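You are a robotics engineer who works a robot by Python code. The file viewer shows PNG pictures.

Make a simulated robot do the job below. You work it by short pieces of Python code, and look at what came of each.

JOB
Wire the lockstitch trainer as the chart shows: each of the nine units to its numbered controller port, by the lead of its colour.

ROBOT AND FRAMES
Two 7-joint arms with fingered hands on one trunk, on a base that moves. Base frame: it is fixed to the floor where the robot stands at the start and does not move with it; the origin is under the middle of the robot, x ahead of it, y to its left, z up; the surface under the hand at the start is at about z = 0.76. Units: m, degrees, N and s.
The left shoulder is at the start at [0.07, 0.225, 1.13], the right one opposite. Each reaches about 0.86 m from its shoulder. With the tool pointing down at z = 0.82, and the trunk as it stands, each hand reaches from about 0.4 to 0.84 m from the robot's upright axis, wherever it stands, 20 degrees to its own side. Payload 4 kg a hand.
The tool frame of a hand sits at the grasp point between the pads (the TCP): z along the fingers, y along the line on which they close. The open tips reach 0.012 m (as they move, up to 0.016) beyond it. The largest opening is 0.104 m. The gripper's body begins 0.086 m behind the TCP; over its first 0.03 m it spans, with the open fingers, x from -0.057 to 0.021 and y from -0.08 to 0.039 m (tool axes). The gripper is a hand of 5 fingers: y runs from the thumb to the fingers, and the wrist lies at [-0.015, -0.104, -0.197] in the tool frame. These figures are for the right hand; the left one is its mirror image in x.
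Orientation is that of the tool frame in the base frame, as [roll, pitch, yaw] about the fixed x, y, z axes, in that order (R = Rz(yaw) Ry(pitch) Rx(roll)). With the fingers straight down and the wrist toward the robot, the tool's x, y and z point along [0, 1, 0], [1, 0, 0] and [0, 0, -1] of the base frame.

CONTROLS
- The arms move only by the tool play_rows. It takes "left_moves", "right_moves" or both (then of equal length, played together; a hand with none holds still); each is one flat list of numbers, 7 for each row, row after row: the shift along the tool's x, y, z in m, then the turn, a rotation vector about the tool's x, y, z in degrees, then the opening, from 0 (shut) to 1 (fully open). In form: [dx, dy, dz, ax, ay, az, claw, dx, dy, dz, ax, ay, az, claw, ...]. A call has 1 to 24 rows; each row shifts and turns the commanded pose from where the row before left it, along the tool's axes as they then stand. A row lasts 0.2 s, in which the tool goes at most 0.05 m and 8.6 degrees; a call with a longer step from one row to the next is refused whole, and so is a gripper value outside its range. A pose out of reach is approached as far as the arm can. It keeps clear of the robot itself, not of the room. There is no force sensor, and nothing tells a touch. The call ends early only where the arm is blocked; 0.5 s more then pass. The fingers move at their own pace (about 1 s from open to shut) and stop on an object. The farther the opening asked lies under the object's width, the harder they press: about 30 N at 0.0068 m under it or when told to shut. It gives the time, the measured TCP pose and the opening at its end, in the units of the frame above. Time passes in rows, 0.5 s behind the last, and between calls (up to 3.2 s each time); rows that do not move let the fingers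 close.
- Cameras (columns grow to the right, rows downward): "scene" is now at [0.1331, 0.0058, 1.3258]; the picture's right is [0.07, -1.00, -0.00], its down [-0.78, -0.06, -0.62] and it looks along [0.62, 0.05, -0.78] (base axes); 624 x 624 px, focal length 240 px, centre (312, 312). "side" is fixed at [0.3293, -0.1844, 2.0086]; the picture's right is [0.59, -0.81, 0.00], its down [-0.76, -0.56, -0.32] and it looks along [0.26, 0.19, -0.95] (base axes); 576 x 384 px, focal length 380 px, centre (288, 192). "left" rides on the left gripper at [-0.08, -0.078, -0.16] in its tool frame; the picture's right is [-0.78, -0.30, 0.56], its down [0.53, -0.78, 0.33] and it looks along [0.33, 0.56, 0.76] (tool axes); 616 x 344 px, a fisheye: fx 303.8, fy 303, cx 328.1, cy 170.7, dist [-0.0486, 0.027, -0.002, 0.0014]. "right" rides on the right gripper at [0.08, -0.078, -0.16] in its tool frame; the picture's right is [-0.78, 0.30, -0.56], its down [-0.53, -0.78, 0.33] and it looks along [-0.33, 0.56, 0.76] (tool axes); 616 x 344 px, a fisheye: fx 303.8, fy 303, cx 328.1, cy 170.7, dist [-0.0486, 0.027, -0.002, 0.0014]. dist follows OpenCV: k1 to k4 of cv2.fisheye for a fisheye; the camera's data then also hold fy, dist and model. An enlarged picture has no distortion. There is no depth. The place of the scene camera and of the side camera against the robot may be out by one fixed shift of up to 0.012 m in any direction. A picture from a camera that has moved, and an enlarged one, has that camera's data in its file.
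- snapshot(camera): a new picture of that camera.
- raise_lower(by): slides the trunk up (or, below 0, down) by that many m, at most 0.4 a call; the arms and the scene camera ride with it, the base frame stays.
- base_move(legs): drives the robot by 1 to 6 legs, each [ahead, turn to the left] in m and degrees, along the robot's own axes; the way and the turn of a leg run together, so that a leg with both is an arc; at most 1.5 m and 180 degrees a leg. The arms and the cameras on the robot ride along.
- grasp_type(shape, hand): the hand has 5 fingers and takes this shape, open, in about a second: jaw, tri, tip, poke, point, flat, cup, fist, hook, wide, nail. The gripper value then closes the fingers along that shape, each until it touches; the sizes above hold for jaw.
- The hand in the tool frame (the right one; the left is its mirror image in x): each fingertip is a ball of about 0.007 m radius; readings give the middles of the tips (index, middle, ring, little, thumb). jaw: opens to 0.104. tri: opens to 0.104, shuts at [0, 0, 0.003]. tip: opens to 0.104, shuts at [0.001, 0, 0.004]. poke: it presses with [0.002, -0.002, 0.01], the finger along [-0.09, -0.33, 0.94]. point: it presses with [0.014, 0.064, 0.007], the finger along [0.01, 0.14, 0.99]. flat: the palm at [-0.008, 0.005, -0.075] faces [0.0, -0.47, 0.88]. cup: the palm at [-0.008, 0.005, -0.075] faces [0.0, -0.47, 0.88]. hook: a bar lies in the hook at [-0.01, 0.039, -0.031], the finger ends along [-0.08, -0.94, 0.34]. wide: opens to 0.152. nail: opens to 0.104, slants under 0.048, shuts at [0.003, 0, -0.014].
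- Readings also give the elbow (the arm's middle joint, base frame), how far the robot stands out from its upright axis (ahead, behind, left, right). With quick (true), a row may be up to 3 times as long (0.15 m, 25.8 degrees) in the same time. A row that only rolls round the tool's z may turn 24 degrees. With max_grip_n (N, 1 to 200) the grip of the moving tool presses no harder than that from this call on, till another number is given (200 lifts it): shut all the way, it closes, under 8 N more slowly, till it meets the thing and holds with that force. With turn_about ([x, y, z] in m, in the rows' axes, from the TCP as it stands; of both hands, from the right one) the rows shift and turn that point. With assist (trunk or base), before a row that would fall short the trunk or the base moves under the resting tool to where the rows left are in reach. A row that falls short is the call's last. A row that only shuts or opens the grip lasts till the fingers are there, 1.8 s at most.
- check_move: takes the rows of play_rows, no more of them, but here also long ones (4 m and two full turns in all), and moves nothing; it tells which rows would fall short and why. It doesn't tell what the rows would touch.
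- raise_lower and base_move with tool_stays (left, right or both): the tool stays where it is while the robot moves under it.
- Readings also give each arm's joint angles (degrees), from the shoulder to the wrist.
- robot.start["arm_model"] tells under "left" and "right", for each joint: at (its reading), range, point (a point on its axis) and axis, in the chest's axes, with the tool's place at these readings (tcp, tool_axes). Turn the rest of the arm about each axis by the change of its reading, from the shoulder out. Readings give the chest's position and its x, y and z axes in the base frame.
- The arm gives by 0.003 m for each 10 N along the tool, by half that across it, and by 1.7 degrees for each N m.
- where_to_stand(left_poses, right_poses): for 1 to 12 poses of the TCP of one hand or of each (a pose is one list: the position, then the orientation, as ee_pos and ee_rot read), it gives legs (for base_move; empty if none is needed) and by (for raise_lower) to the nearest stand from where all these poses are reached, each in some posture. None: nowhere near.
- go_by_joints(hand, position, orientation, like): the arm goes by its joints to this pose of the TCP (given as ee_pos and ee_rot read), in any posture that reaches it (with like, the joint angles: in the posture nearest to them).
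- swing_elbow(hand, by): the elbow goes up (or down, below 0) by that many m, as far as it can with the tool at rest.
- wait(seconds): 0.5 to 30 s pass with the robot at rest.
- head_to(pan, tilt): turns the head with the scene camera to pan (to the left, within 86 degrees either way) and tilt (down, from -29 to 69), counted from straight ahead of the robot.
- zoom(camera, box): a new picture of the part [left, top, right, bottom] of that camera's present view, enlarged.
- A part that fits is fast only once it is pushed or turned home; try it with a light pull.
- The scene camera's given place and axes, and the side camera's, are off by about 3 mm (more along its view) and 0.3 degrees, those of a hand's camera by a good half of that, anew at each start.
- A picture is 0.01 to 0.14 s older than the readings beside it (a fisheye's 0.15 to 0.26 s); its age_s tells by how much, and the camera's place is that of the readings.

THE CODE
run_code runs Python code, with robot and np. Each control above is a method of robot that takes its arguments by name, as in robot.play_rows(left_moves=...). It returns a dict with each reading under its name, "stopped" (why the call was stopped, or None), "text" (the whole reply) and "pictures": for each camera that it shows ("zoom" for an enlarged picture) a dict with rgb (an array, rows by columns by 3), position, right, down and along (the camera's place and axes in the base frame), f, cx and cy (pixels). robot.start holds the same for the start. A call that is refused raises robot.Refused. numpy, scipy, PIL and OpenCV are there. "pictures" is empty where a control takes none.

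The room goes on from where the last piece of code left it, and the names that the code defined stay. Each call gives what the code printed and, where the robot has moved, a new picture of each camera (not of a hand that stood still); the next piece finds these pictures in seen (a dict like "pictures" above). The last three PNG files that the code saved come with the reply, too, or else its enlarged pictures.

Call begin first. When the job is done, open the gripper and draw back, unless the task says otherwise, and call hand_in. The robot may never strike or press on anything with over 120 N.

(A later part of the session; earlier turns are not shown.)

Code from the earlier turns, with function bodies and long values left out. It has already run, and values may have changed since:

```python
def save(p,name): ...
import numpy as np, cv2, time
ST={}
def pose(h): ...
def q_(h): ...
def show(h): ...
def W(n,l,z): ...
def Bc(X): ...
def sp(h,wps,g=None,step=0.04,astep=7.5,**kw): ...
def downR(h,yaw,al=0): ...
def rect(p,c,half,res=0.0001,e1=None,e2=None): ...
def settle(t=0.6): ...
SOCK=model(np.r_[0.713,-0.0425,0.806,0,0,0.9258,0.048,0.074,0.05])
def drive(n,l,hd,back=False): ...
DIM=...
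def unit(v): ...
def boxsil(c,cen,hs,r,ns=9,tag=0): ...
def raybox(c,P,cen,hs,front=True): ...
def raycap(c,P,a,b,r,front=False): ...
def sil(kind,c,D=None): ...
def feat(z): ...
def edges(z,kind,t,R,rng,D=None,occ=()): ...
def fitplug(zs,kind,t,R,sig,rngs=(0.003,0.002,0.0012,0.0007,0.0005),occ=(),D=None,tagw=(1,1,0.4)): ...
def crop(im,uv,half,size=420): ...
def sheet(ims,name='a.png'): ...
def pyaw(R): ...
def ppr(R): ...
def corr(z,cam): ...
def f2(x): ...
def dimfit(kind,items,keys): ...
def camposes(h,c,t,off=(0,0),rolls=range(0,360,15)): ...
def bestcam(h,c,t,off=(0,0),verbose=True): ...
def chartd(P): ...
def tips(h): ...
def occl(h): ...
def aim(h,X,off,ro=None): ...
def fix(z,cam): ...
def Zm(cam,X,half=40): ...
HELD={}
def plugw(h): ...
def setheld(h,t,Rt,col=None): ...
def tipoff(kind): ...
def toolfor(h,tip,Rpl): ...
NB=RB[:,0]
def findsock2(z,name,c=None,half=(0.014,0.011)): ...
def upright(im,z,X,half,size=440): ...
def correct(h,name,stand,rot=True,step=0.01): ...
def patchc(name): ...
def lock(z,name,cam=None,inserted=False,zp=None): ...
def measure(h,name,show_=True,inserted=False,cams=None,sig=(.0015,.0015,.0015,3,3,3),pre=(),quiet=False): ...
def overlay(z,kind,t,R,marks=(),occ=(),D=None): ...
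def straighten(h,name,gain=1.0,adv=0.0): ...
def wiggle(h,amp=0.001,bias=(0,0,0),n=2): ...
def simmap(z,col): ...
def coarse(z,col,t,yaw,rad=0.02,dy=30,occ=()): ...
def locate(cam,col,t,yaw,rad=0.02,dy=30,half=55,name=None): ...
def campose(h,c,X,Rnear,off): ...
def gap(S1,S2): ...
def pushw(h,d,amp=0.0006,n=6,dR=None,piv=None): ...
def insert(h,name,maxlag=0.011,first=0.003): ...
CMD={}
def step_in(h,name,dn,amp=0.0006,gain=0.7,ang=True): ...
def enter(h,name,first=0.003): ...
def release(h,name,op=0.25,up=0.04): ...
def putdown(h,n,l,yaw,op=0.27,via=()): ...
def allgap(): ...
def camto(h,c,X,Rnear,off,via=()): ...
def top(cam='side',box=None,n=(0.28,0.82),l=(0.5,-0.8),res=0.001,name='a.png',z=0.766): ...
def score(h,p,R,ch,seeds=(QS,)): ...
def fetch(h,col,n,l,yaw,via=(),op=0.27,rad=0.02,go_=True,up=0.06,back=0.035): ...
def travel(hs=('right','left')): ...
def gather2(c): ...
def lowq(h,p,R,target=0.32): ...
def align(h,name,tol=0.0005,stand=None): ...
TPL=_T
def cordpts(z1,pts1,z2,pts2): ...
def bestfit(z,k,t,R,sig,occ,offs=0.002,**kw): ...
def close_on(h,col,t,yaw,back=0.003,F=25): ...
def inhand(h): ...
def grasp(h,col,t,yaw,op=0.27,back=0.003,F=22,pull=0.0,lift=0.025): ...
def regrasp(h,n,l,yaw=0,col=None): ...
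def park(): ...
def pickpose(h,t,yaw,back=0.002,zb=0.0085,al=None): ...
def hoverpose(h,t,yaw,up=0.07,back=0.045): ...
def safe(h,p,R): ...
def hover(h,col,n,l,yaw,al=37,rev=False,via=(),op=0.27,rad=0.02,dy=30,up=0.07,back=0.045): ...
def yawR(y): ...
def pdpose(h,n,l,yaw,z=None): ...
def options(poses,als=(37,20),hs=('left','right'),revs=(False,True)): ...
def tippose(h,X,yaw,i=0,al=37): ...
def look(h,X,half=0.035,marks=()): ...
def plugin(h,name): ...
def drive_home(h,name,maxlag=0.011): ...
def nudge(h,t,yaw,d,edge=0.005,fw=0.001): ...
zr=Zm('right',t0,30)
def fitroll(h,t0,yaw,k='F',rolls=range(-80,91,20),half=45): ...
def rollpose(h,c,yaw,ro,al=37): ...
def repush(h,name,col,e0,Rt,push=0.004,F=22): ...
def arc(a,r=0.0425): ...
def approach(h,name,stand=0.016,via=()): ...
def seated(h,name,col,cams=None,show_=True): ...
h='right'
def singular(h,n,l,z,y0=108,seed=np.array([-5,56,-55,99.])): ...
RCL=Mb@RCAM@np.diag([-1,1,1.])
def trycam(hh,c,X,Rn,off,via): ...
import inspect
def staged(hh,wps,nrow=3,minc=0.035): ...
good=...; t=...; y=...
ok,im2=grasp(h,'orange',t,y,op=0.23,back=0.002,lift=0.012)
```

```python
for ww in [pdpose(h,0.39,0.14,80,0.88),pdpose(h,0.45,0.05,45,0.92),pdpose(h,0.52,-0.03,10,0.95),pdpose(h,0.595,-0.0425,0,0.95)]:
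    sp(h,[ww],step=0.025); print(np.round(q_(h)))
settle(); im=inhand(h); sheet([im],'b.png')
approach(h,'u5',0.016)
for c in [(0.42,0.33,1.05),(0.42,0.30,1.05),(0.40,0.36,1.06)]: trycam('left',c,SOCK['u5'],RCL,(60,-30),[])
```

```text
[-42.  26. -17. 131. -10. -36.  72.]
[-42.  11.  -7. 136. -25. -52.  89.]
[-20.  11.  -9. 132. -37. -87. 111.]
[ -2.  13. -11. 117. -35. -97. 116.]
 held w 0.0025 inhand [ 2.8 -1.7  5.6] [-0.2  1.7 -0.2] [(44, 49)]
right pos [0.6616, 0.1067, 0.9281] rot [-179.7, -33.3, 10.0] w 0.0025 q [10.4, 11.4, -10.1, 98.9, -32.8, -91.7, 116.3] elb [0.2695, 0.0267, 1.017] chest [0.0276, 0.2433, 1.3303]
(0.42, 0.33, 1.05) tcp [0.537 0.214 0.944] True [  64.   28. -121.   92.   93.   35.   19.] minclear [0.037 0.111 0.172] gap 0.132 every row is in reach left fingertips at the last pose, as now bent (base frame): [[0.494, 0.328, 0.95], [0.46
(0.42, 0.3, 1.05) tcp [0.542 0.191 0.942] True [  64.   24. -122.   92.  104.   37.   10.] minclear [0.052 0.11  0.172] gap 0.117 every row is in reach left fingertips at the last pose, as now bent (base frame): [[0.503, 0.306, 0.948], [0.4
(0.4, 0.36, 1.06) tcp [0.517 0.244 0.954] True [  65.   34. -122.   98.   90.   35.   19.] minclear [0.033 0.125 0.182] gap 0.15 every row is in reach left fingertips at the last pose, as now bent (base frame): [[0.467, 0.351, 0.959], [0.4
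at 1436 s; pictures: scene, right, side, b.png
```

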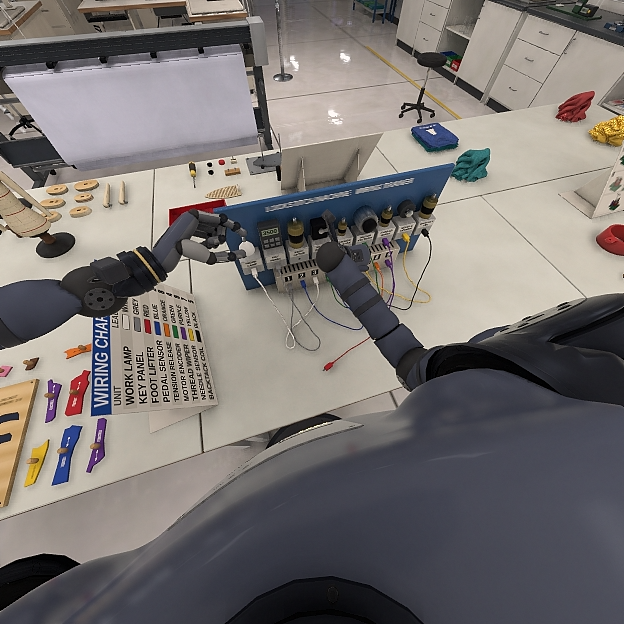

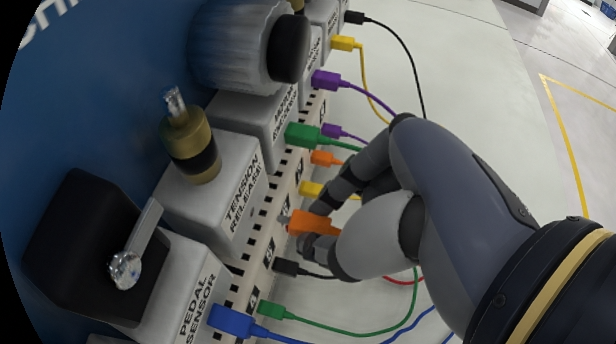

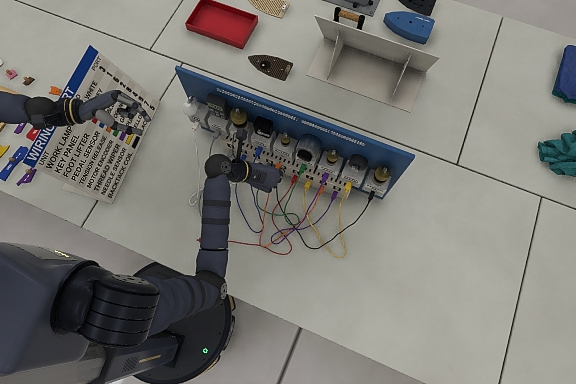

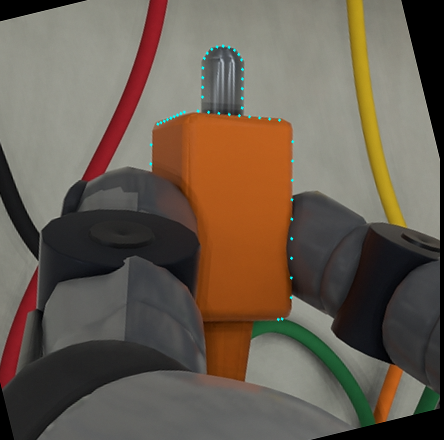

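```python
print(ST['right_fingertips'])
pl,Rl=campose('left',W(0.42,0.30,1.05),SOCK['u5'],RCL,(60,-30))
ok=staged('left',[(pl,Rl)],nrow=2,minc=0.045); print(ok)
if ok: print(align(h,'u5',tol=0.0005))
```

```text
[[0.0011, 0.011, 0.0046], [-0.0085, -0.0018, -0.0587], [-0.0241, -0.0031, -0.0662], [-0.0367, -0.005, -0.071], [-0.0002, -0.0123, 0.0041]]
[  86.   40. -116.  114.  109.   21.   15.] [0.15  0.132 0.353] 0.1
[  78.   35. -119.  109.  108.   28.   11.] [0.112 0.112 0.291] 0.081
[  72.   30. -120.  102.  107.   33.    9.] [0.075 0.112 0.232] 0.088
[  66.   23. -124.   92.  105.   39.   11.] [0.058 0.117 0.173] 0.117
True
u5 tip(n,l,z)mm [-17.22  -0.68  -0.14] ypr [ 1.4  3.  -1.3] inl [(45, 53), (24, 37)] lock [0.88, 0.95] inhand [ 2.5 -2.1  5.5]
u5 tip(n,l,z)mm [-3.98 -7.12  4.91] ypr [ 0.6 -1.9 -1.9] inl [(46, 50), (5, 31)] lock [0.78, 0.95] inhand [ 2.8 -1.7  5.3]
POOR FIT
False
at 1443 s; pictures: scene, right, left, side, a.png
```

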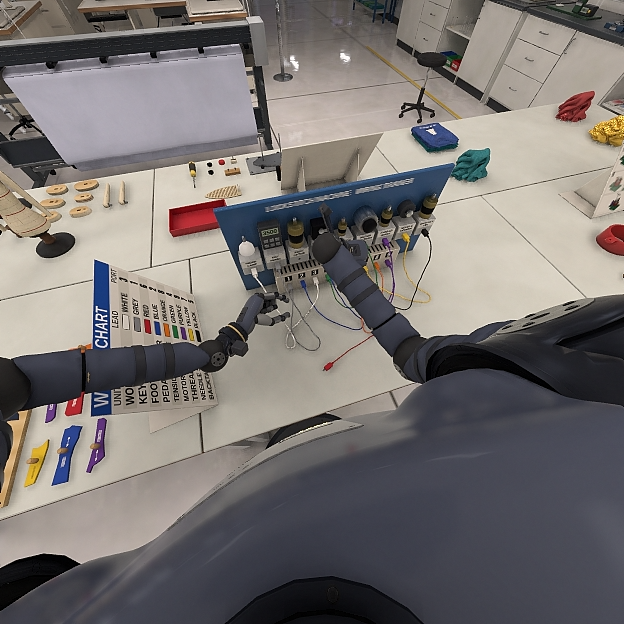

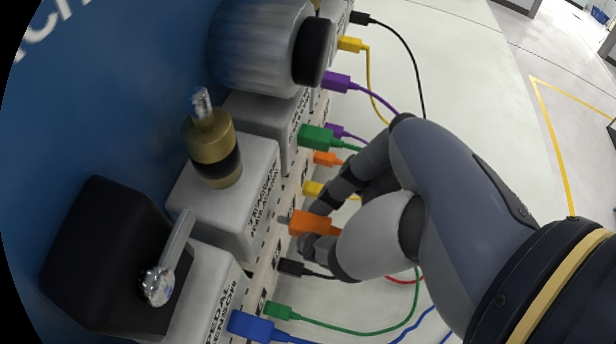

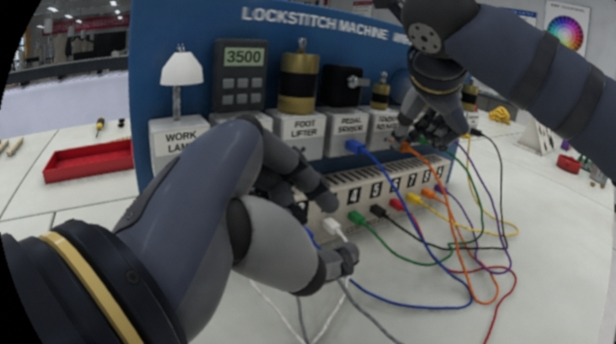

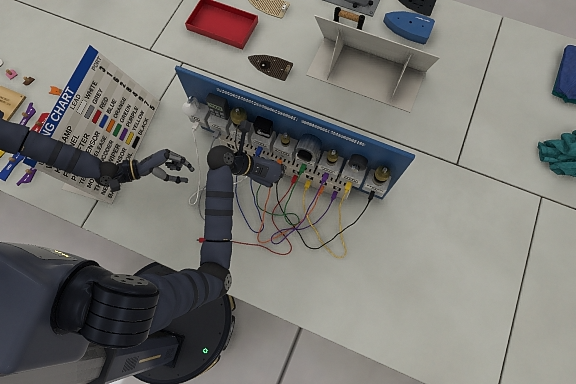

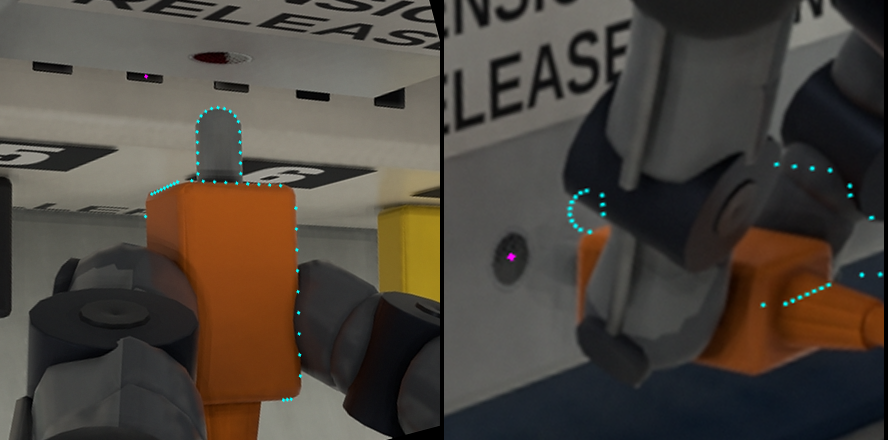

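```python
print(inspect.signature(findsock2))
src=open('lib5.py').read(); i=src.find('def findsock2'); print(src[i:i+1500] if i>=0 else '')
src=open('lib4.py').read(); i=src.find('def findsock2'); print(src[i:i+1500] if i>=0 else '')
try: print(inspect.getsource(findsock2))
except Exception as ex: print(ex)
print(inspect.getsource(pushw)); show(h)
```

```text
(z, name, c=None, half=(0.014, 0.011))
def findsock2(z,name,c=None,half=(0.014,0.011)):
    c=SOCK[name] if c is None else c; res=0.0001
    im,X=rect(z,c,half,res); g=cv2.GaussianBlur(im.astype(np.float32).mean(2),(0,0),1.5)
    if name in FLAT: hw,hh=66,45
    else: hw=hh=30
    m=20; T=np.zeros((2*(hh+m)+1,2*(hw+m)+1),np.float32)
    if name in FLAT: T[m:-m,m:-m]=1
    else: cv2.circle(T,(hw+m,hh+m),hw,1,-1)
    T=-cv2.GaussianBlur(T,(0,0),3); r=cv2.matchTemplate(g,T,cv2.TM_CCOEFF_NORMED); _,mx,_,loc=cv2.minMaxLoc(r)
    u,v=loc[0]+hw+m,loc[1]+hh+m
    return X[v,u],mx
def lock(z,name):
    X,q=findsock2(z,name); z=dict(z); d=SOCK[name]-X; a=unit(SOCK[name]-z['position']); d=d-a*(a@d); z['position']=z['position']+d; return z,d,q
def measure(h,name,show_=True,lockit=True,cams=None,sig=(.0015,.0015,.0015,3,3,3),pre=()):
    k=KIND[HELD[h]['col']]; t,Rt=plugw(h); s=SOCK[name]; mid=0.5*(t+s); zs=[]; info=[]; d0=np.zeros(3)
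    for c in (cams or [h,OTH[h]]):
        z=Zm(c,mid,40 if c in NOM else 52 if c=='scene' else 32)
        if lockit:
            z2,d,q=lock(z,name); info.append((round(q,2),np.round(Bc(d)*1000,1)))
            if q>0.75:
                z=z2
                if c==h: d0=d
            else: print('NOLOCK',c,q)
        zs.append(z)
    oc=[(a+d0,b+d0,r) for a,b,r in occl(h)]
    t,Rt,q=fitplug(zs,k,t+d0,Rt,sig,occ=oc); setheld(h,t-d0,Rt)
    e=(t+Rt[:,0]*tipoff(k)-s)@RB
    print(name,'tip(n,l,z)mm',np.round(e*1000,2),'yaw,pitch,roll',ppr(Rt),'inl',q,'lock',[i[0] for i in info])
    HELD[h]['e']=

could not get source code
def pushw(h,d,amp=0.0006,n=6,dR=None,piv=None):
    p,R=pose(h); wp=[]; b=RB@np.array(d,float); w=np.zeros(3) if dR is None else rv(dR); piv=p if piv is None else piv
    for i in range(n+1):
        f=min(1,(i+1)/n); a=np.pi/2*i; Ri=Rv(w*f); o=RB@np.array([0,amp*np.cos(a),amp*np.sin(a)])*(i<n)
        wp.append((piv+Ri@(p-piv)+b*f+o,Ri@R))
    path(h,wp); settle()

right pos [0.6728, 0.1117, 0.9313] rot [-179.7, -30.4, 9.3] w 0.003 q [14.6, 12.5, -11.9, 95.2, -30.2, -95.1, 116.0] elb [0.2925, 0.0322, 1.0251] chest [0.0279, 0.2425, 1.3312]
at 1443 s; pictures: none, as the robot has not moved
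```

```python
import inspect
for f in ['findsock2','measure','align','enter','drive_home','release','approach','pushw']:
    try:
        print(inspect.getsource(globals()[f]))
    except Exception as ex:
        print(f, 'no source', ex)
```

```text
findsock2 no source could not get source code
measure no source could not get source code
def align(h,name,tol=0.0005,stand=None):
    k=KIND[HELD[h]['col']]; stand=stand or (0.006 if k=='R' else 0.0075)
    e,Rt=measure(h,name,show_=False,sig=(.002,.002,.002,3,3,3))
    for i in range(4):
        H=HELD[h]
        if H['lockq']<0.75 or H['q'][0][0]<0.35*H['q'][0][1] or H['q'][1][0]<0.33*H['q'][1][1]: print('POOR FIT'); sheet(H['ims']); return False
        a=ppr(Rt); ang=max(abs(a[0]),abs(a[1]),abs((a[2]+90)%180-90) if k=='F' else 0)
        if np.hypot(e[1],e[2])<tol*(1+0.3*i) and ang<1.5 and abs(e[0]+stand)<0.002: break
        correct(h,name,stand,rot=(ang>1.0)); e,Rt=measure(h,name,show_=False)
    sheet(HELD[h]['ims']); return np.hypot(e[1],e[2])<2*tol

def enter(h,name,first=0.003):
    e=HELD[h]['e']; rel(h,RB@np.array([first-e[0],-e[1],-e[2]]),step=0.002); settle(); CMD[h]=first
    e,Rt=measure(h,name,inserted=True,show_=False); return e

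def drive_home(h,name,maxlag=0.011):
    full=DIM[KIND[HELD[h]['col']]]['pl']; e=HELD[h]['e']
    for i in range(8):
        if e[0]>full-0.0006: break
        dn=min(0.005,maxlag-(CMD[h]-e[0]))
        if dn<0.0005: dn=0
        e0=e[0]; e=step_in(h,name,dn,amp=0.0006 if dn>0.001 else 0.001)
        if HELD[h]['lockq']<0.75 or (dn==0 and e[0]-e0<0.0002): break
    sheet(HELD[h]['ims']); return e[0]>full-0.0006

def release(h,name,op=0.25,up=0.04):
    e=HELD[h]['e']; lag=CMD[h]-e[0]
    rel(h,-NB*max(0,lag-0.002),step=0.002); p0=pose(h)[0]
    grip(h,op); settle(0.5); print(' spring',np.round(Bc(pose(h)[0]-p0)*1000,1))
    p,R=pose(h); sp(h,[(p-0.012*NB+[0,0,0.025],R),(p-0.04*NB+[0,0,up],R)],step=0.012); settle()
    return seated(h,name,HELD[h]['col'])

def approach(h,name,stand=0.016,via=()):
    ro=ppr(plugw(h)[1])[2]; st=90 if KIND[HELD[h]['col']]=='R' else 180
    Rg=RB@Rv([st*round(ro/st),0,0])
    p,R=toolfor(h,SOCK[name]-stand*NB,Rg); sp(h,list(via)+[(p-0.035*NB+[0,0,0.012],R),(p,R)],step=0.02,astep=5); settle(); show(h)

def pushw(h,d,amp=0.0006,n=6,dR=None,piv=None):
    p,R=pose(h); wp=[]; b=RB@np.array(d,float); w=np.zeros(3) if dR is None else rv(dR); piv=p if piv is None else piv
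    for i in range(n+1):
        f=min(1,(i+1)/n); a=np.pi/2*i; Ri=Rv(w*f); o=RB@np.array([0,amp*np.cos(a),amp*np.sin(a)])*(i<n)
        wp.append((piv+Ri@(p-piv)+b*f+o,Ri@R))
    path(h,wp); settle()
at 1443 s; pictures: none, as the robot has not moved
```

```python
import dis
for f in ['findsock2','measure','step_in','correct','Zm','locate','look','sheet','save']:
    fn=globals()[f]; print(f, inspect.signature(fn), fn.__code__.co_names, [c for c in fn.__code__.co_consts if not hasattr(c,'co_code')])
print(HELD['right'].keys())
zr=Zm('right',SOCK['u5'],0.03); zl=Zm('left',SOCK['u5'],0.03)
print(type(zr), zr.keys() if hasattr(zr,'keys') else None)
```

```text
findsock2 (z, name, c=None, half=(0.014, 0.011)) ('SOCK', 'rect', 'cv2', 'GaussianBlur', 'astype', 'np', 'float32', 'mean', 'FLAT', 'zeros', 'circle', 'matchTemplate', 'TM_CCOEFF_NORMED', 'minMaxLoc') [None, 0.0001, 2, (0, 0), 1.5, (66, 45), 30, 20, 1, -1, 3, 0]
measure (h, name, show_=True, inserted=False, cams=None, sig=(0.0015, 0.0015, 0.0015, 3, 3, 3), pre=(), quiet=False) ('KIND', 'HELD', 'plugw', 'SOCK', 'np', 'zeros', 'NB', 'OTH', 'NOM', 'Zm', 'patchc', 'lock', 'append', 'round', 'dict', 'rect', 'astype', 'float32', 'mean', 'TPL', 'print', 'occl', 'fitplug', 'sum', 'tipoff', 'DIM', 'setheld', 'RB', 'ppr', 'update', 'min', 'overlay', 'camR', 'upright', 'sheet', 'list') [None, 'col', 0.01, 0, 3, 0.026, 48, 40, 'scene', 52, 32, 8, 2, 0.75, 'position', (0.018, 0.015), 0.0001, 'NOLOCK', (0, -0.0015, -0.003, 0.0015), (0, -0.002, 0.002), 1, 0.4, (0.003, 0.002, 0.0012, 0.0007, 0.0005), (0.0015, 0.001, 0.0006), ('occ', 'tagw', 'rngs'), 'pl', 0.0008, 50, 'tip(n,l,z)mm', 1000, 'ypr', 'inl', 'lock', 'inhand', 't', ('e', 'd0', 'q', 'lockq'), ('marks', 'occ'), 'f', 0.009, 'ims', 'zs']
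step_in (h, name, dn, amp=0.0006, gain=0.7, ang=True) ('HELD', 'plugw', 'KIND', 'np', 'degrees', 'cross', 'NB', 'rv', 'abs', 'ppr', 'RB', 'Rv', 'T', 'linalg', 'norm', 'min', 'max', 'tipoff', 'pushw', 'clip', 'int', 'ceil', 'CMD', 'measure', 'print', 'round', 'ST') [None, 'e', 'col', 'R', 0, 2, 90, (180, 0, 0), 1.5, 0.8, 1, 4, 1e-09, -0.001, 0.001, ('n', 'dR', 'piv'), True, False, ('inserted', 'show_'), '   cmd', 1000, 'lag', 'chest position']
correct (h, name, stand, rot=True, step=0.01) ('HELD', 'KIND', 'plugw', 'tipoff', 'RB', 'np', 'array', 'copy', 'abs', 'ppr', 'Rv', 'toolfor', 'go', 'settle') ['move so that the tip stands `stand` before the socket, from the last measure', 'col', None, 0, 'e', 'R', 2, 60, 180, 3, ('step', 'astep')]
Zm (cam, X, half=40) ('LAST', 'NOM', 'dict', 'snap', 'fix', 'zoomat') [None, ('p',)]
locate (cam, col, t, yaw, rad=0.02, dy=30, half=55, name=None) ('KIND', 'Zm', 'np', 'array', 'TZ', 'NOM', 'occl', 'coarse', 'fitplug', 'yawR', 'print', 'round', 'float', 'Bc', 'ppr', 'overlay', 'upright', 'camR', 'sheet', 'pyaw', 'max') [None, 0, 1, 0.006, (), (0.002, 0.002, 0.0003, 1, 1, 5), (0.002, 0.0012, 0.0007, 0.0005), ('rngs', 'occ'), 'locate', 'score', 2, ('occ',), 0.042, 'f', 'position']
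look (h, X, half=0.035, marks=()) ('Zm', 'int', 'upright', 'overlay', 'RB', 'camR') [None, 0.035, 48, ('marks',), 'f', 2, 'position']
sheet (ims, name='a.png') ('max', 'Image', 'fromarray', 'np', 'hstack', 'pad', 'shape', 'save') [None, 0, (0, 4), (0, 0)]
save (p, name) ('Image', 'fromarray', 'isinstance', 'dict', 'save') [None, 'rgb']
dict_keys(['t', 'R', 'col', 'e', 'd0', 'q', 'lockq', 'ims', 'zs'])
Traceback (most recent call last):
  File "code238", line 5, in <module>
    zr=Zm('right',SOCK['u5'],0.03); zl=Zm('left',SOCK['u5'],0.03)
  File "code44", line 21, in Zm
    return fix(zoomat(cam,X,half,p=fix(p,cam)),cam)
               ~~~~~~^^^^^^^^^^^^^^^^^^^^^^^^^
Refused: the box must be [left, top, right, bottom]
at 1443 s; pictures: none, as the robot has not moved
```

```python
ims=[look('right',SOCK['u5'],0.03),look('left',SOCK['u5'],0.03)]
sheet(ims)
print(HELD['right']['e'], HELD['right']['t'], ppr(plugw('right')[1]))
print(Bc(plugw('right')[0]))
dis.dis(findsock2)
```

```text
[-0.004  -0.0071  0.0049] [ 0.0028 -0.0017  0.0053] [ 0.6 -1.9 -1.9]
[ 0.6858 -0.0423  0.9282]
 12           RESUME                   0

 13           LOAD_FAST                2 (c)
              POP_JUMP_IF_NOT_NONE     9 (to L1)
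              LOAD_GLOBAL              0 (SOCK)
              LOAD_FAST                1 (name)
              BINARY_SUBSCR
              JUMP_FORWARD             1 (to L2)
      L1:     LOAD_FAST                2 (c)
      L2:     STORE_FAST               2 (c)
              LOAD_CONST               1 (0.0001)
              STORE_FAST               4 (res)

 14           LOAD_GLOBAL              3 (rect + NULL)
              LOAD_FAST_LOAD_FAST      2 (z, c)
              LOAD_FAST_LOAD_FAST     52 (half, res)
              CALL                     4
              UNPACK_SEQUENCE          2
              STORE_FAST_STORE_FAST   86 (im, X)
              LOAD_GLOBAL              4 (cv2)
              LOAD_ATTR                7 (GaussianBlur + NULL|self)
              LOAD_FAST                5 (im)
              LOAD_ATTR                9 (astype + NULL|self)
              LOAD_GLOBAL             10 (np)
              LOAD_ATTR               12 (float32)
              CALL                     1
              LOAD_ATTR               15 (mean + NULL|self)
              LOAD_CONST               2 (2)
              CALL                     1
              LOAD_CONST               3 ((0, 0))
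              LOAD_CONST               4 (1.5)
              CALL                     3
              STORE_FAST               7 (g)

 15           LOAD_FAST                1 (name)
              LOAD_GLOBAL             16 (FLAT)
              CONTAINS_OP              0
              POP_JUMP_IF_FALSE        5 (to L3)
              LOAD_CONST               5 ((66, 45))
              UNPACK_SEQUENCE          2
              STORE_FAST_STORE_FAST  137 (hw, hh)
              JUMP_FORWARD             3 (to L4)

 16   L3:     LOAD_CONST               6 (30)
              COPY                     1
              STORE_FAST_STORE_FAST  137 (hw, hh)

 17   L4:     LOAD_CONST               7 (20)
              STORE_FAST              10 (m)
              LOAD_GLOBAL             10 (np)
              LOAD_ATTR               19 (zeros + NULL|self)
              LOAD_CONST               2 (2)
              LOAD_FAST_LOAD_FAST    154 (hh, m)
              BINARY_OP                0 (+)
              BINARY_OP                5 (*)
              LOAD_CONST               8 (1)
              BINARY_OP                0 (+)
              LOAD_CONST               2 (2)
              LOAD_FAST_LOAD_FAST    138 (hw, m)
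              BINARY_OP                0 (+)
              BINARY_OP                5 (*)
              LOAD_CONST               8 (1)
              BINARY_OP                0 (+)
              BUILD_TUPLE              2
              LOAD_GLOBAL             10 (np)
              LOAD_ATTR               12 (float32)
              CALL                     2
              STORE_FAST              11 (T)

 18           LOAD_FAST                1 (name)
              LOAD_GLOBAL             16 (FLAT)
              CONTAINS_OP              0
              POP_JUMP_IF_FALSE       12 (to L5)
              LOAD_CONST               8 (1)
              LOAD_FAST_LOAD_FAST    186 (T, m)
              LOAD_FAST               10 (m)
              UNARY_NEGATIVE
              BUILD_SLICE              2
              LOAD_FAST_LOAD_FAST    170 (m, m)
              UNARY_NEGATIVE
              BUILD_SLICE              2
              BUILD_TUPLE              2
              STORE_SUBSCR
              JUMP_FORWARD            31 (to L6)

 19   L5:     LOAD_GLOBAL              4 (cv2)
              LOAD_ATTR               21 (circle + NULL|self)
              LOAD_FAST_LOAD_FAST    184 (T, hw)
              LOAD_FAST               10 (m)
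              BINARY_OP                0 (+)
              LOAD_FAST_LOAD_FAST    154 (hh, m)
              BINARY_OP                0 (+)
              BUILD_TUPLE              2
              LOAD_FAST                8 (hw)
              LOAD_CONST               8 (1)
              LOAD_CONST               9 (-1)
              CALL                     5
              POP_TOP

 20   L6:     LOAD_GLOBAL              4 (cv2)
              LOAD_ATTR                7 (GaussianBlur + NULL|self)
              LOAD_FAST               11 (T)
              LOAD_CONST               3 ((0, 0))
              LOAD_CONST              10 (3)
              CALL                     3
              UNARY_NEGATIVE
              STORE_FAST              11 (T)
              LOAD_GLOBAL              4 (cv2)
              LOAD_ATTR               23 (matchTemplate + NULL|self)
              LOAD_FAST_LOAD_FAST    123 (g, T)
              LOAD_GLOBAL              4 (cv2)
              LOAD_ATTR               24 (TM_CCOEFF_NORMED)
              CALL                     3
              STORE_FAST              12 (r)
              LOAD_GLOBAL              4 (cv2)
              LOAD_ATTR               27 (minMaxLoc + NULL|self)
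              LOAD_FAST               12 (r)
              CALL                     1
              UNPACK_SEQUENCE          4
              STORE_FAST_STORE_FAST  222 (_, mx)
              STORE_FAST_STORE_FAST  223 (_, loc)

 21           LOAD_FAST               15 (loc)
              LOAD_CONST              11 (0)
              BINARY_SUBSCR
              LOAD_FAST                8 (hw)
              BINARY_OP                0 (+)
              LOAD_FAST               10 (m)
              BINARY_OP                0 (+)
              LOAD_FAST               15 (loc)
              LOAD_CONST               8 (1)
              BINARY_SUBSCR
              LOAD_FAST                9 (hh)
              BINARY_OP                0 (+)
              LOAD_FAST               10 (m)
              BINARY_OP                0 (+)
              STORE_FAST              17 (v)
              STORE_FAST              16 (u)

 22           LOAD_FAST                6 (X)
              LOAD_FAST               17 (v)
              LOAD_FAST               16 (u)
              BUILD_TUPLE              2
              BINARY_SUBSCR
              LOAD_FAST               14 (mx)
              BUILD_TUPLE              2
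              RETURN_VALUE
at 1443 s; pictures: a.png
```

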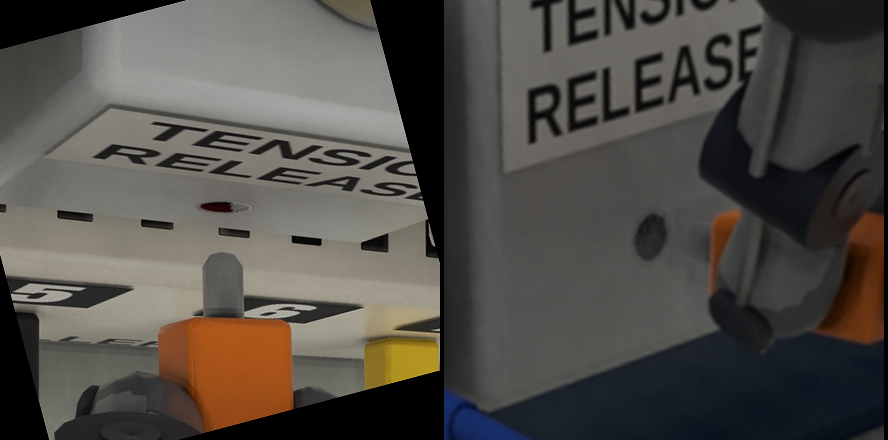

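```python
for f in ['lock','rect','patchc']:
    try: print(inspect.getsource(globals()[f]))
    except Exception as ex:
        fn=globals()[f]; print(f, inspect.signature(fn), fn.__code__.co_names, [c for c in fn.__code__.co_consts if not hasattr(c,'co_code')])
dis.dis(measure)
z=Zm('right',SOCK['u5'],40)
im,X=rect(z,SOCK['u5'],(0.02,0.02),0.0001)
save(im,'a.png'); print(im.shape)
```

```text
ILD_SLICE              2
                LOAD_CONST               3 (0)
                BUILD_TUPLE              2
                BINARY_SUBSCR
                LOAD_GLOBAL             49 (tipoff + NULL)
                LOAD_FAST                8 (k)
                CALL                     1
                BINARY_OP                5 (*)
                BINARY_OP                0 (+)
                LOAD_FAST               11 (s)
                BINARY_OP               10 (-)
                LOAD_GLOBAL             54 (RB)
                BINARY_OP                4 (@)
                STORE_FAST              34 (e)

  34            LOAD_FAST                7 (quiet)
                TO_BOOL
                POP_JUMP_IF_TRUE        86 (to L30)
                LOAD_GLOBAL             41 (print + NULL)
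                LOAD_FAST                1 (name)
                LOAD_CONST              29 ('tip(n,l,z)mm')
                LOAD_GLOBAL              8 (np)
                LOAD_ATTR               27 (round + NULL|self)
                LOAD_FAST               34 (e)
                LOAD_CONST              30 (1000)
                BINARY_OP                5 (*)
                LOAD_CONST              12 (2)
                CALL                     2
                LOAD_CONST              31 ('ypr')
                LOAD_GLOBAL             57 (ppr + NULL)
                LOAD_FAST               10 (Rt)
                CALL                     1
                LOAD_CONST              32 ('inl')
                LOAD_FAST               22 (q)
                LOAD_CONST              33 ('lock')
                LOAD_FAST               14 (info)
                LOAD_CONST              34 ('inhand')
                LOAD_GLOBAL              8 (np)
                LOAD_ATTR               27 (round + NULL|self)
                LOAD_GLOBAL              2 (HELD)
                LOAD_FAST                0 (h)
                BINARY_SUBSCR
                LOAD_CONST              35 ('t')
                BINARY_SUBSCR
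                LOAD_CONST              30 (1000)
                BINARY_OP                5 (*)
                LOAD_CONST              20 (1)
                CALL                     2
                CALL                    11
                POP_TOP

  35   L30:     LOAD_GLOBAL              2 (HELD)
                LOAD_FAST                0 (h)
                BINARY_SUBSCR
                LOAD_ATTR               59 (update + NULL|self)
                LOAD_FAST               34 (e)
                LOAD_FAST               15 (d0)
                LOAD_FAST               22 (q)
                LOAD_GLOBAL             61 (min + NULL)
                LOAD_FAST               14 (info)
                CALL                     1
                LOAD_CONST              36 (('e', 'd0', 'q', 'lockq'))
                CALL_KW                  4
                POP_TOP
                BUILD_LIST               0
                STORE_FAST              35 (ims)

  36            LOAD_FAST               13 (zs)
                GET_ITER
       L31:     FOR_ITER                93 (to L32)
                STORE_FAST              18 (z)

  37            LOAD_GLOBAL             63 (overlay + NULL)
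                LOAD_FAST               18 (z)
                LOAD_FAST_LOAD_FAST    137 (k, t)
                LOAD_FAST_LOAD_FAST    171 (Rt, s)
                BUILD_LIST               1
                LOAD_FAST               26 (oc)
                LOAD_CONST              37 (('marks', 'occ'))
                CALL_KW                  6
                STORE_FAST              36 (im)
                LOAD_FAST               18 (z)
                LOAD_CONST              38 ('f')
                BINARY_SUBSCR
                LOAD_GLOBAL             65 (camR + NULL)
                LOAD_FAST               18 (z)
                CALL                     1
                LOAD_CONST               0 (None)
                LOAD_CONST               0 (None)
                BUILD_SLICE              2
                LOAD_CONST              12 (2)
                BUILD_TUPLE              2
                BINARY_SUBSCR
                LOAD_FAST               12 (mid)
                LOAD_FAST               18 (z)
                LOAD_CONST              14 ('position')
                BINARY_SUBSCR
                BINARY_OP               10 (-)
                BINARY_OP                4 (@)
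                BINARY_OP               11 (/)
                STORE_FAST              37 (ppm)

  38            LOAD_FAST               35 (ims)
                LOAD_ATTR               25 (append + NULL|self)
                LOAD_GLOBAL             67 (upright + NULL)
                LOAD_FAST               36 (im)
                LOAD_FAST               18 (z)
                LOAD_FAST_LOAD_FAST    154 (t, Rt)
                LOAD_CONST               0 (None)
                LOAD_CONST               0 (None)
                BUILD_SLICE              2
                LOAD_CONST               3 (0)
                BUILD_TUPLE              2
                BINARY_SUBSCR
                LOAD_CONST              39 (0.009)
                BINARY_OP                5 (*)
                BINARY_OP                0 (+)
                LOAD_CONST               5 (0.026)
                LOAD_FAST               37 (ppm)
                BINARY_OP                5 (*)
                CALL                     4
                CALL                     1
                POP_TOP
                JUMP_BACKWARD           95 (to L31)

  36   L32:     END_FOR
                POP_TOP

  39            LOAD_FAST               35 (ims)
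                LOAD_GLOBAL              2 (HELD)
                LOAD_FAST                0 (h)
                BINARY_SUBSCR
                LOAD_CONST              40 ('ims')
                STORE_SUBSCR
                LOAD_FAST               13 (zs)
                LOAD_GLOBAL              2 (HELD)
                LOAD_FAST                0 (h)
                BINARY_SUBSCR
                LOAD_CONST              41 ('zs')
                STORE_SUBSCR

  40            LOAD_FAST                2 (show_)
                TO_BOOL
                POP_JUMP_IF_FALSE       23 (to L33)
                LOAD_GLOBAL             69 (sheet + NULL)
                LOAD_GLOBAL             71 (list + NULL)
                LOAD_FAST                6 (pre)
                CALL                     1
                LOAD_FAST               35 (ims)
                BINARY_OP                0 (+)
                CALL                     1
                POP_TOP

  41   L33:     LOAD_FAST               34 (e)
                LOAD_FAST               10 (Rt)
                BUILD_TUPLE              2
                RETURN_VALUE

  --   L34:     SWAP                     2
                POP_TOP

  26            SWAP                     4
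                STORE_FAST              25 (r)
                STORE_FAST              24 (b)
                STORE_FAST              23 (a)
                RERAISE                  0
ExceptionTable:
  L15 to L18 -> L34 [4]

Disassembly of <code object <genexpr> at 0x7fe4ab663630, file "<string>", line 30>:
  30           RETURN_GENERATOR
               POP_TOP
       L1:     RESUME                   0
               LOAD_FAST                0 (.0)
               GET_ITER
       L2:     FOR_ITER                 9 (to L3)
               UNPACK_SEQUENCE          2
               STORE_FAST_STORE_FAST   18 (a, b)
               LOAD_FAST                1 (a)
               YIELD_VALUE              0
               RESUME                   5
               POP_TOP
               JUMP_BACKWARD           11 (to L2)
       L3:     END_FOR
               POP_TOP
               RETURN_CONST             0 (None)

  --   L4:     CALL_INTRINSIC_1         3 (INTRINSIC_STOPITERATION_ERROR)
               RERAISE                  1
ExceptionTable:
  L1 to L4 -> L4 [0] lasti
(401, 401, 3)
at 1443 s; pictures: a.png
```

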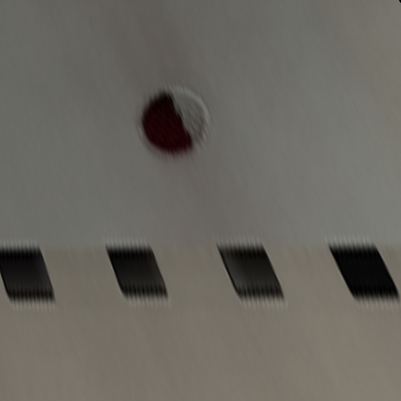

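```python
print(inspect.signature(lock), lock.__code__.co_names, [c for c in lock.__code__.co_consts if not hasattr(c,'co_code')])
Xs=X[120,175].copy(); print(Bc(Xs-SOCK['u5']))
_fs=findsock2
def findsock2(z,name,c=None,half=(0.014,0.011)):
    if name=='u5' and np.linalg.norm(z['position']-pose('right')[0])<0.22 and np.linalg.norm(z['position']-pose('right')[0])<np.linalg.norm(z['position']-pose('left')[0]) or (name=='u5' and z['position'][2]>1.08):
        print('manual sock'); return Xs.copy(),0.9
    return _fs(z,name,c,half)
TPL.pop(('right','u5'),None)
print(z['position'], pose('right')[0], pose('left')[0])
setheld_sig=inspect.signature(setheld); print(setheld_sig)
e,Rt=measure('right','u5',sig=(.002,.002,.002,3,3,3))
findsock2=_fs
```

```text
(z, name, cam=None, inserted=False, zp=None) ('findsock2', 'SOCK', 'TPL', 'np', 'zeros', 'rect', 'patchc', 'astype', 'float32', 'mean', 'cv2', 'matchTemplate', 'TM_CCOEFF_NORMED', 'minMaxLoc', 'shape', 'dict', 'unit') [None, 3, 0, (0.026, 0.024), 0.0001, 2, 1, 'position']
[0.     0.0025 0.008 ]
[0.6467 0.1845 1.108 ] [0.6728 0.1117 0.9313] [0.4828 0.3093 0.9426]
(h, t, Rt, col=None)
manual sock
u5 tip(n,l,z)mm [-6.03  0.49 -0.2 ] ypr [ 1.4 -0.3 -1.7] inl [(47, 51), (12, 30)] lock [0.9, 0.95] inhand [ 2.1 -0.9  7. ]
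at 1443 s; pictures: a.png
```

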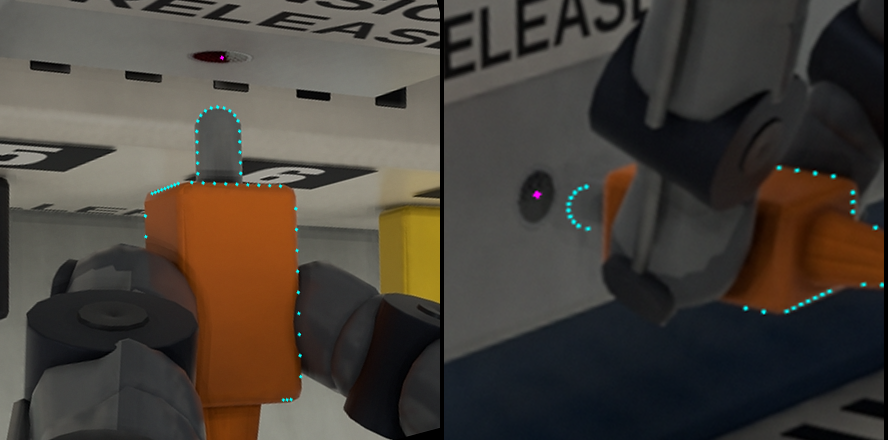

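```python
h='right'
correct(h,'u5',0.004,rot=False)
e,Rt=measure(h,'u5')
```

```text
u5 tip(n,l,z)mm [-1.24  1.48  0.43] ypr [ 1.1 -0.5 -1.2] inl [(49, 51), (4, 30)] lock [0.76, 0.94] inhand [ 2.3 -1.1  6.6]
at 1444 s; pictures: scene, side, a.png
```

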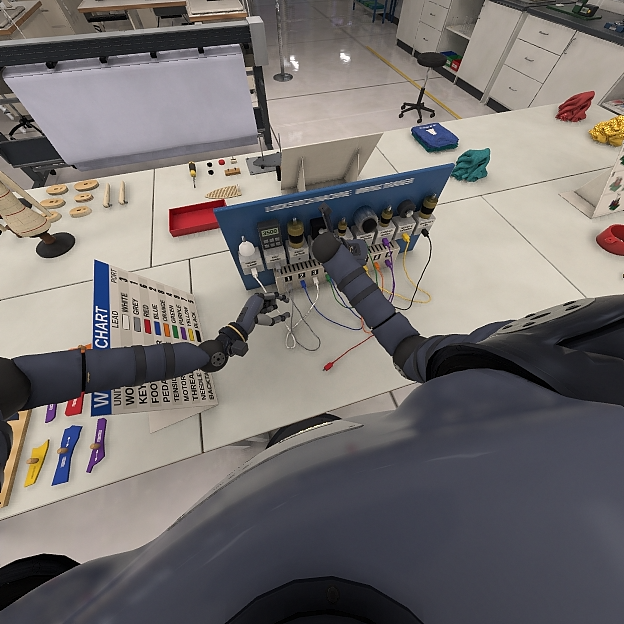

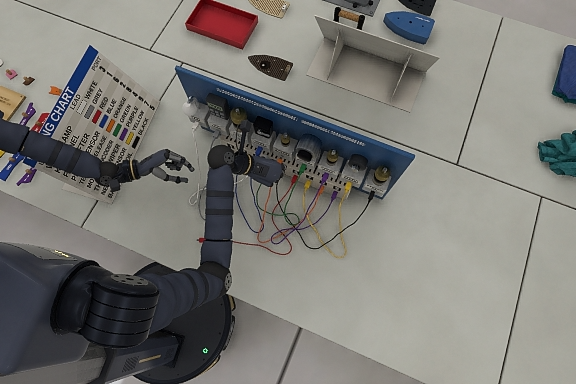

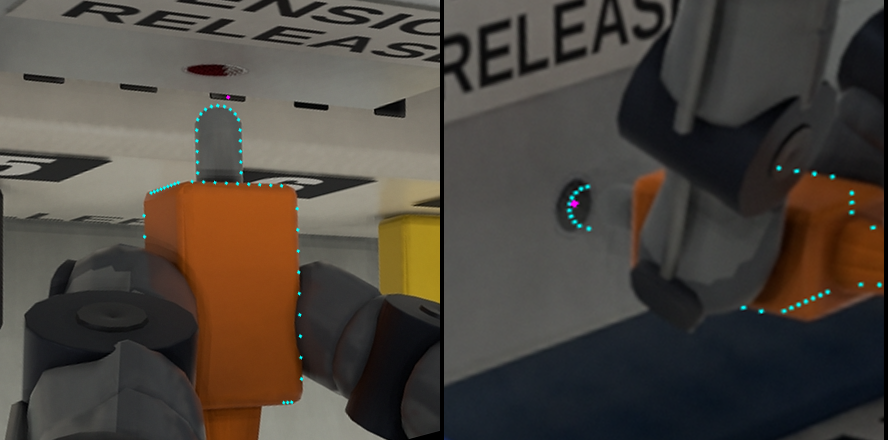

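```python
SOCKT=im[120-48:120+48+1,175-48:175+48+1].astype(np.float32)
def findsock2(z,name,c=None,half=(0.014,0.011)):
    if name=='u5' and z['position'][2]>1.08:
        im_,X_=rect(z,SOCK[name]+[0,0,0.006],(0.014,0.014),0.0001)
        r=cv2.matchTemplate(im_.astype(np.float32),SOCKT,cv2.TM_CCOEFF_NORMED); _,mx,_,loc=cv2.minMaxLoc(r)
        return X_[loc[1]+48,loc[0]+48],mx
    return _fs(z,name,c,half)
TPL.pop(('right','u5'),None)
e,Rt=measure(h,'u5',sig=(.002,.002,.002,3,3,3))
```

```text
u5 tip(n,l,z)mm [-4.02  0.46  0.54] ypr [ 2.4  1.  -1.8] inl [(39, 49), (12, 31)] lock [0.98, 0.94] inhand [ 2.3 -0.9  7. ]
at 1444 s; pictures: a.png
```

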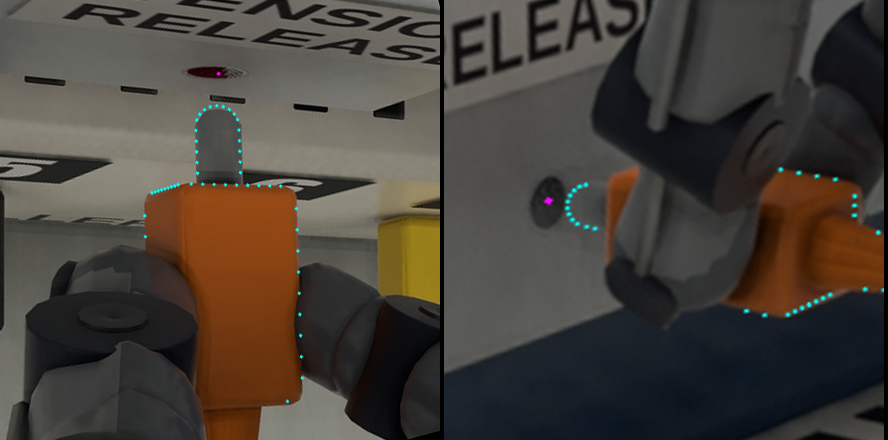

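```python
HELD[h]['e']=np.array([-0.004,0.0004,0.0002])
e=enter(h,'u5',first=0.003); sheet(HELD[h]['ims'])
```

```text
NOLOCK right 0.6741439700126648
NOLOCK left 0.6918851137161255
u5 tip(n,l,z)mm [ 4.05 -0.5  -1.11] ypr [ 2.6 -1.7 -0.5] inl [(35, 52), (25, 36)] lock [0.67, 0.69] inhand [ 1.6 -1.2  7.1]
at 1446 s; pictures: scene, right, side, a.png
```

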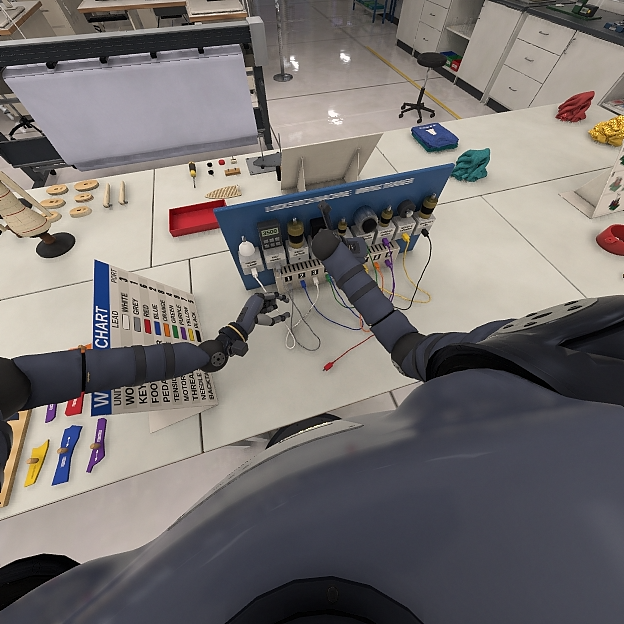

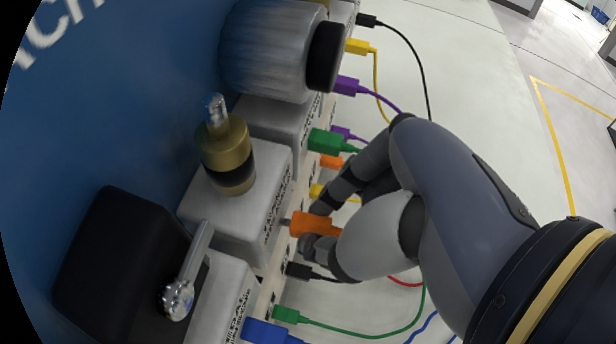

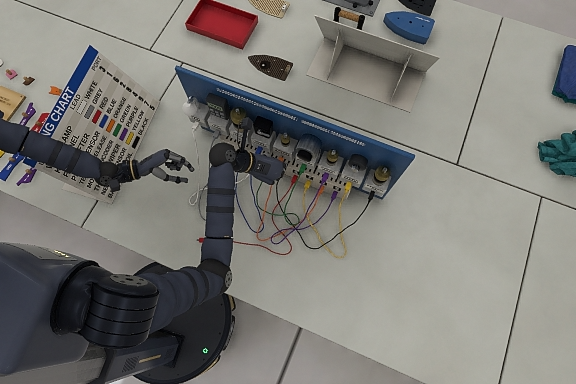

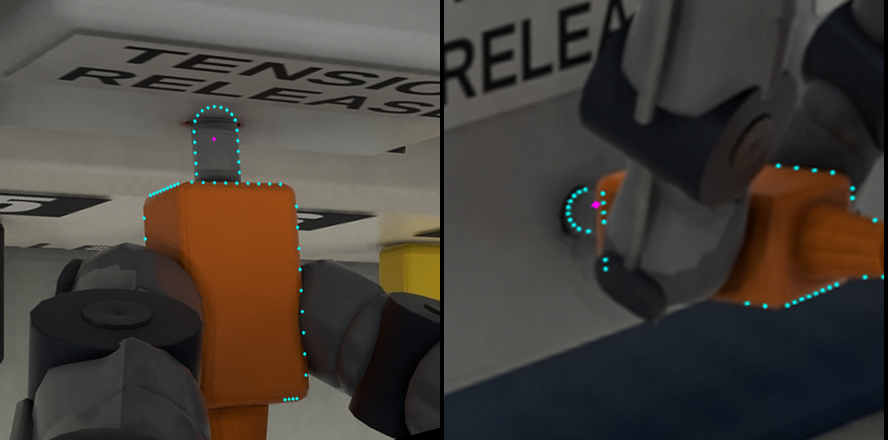

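```python
pushw(h,[0.004,0,0],0.0005,n=4); CMD[h]+=0.004
sheet([look('right',SOCK['u5']-0.008*NB,0.03),look('left',SOCK['u5']-0.008*NB,0.03)]); show(h); print(CMD[h])
```

```text
right pos [0.6836, 0.1144, 0.9314] rot [-179.9, -30.2, 9.3] w 0.0026 q [16.5, 12.2, -11.7, 92.6, -30.1, -94.3, 115.8] elb [0.2994, 0.0369, 1.0255] chest [0.0276, 0.2417, 1.3298]
0.007
at 1448 s; pictures: scene, side, a.png
```

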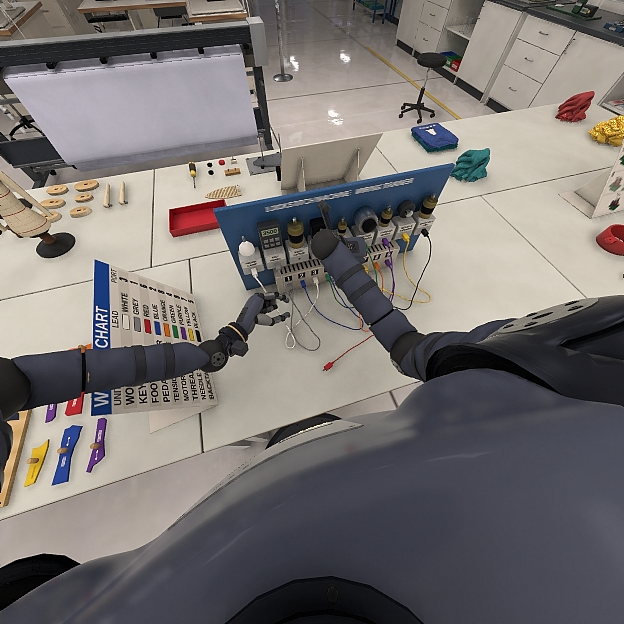

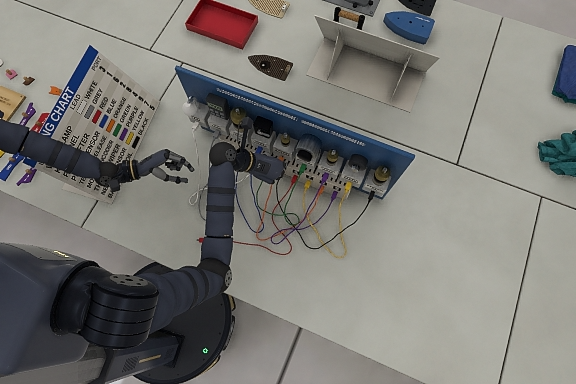

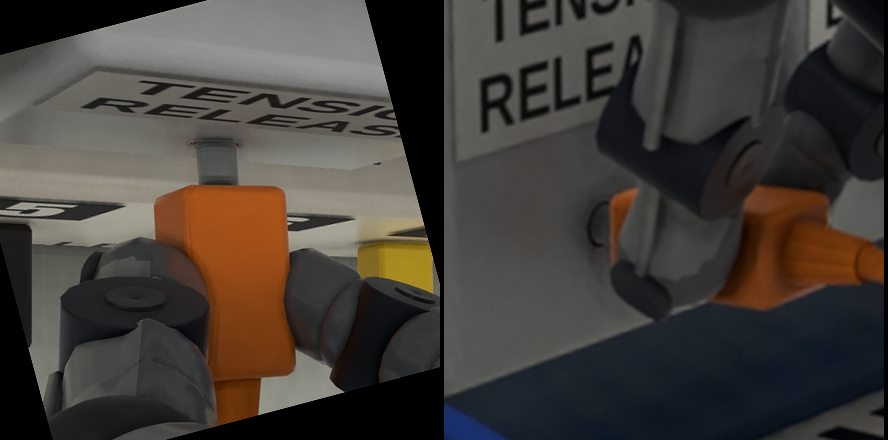

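```python
print(DIM['R'])
pushw(h,[0.004,0,0],0.0006,n=4); CMD[h]+=0.004
sheet([look('right',SOCK['u5']-0.008*NB,0.03),look('left',SOCK['u5']-0.008*NB,0.03)]); show(h); print(CMD[h])
```

```text
{'L': np.float64(0.025256082587143316), 'W': np.float64(0.014638227200143957), 'H': 0.0125, 'r': 0.0009, 'pl': np.float64(0.0099685302202772), 'pr': np.float64(0.0025068836577883604), 'bl': np.float64(0.01031326528846362), 'b0': np.float64(0.0041811097138721625), 'b1': np.float64(0.0027527423715424703)}
right pos [0.6852, 0.113, 0.9309] rot [-179.9, -30.1, 9.1] w 0.0025 q [17.1, 12.0, -11.6, 91.5, -30.2, -94.2, 115.8] elb [0.3042, 0.0384, 1.0289] chest [0.0254, 0.2432, 1.3307]
0.011
at 1450 s; pictures: scene, side, a.png
```

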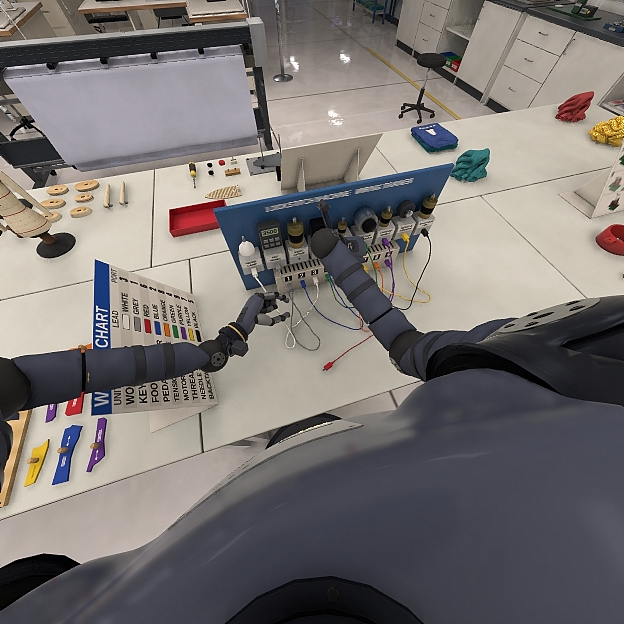

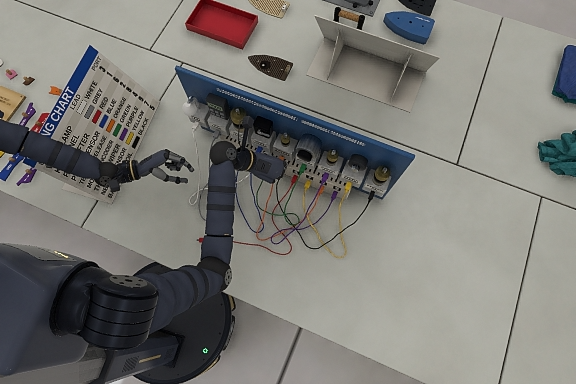

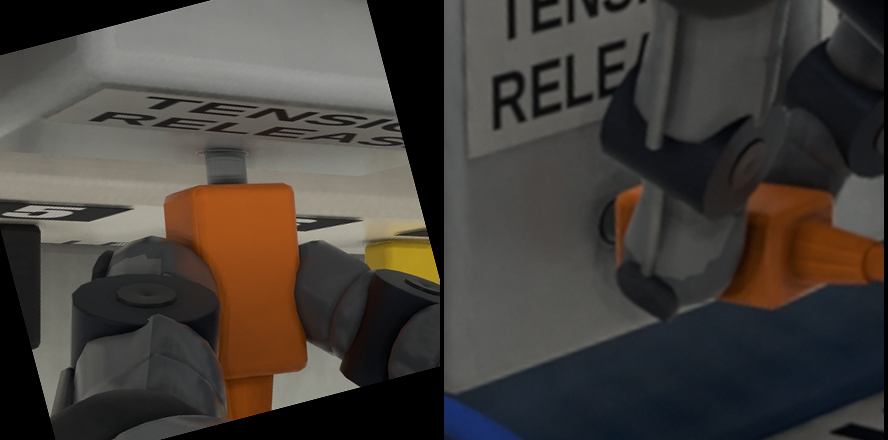

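```python
pushw(h,[0.004,0.0004,0],0.0008,n=6); CMD[h]+=0.004
sheet([look('right',SOCK['u5']-0.008*NB,0.03),look('left',SOCK['u5']-0.008*NB,0.03)]); show(h); print(CMD[h])
```

```text
right pos [0.6863, 0.1145, 0.9317] rot [-180.0, -29.9, 9.1] w 0.0024 q [17.5, 11.8, -11.7, 91.2, -30.3, -94.3, 115.7] elb [0.304, 0.041, 1.0278] chest [0.0249, 0.243, 1.3307]
0.015
at 1452 s; pictures: scene, side, a.png
```

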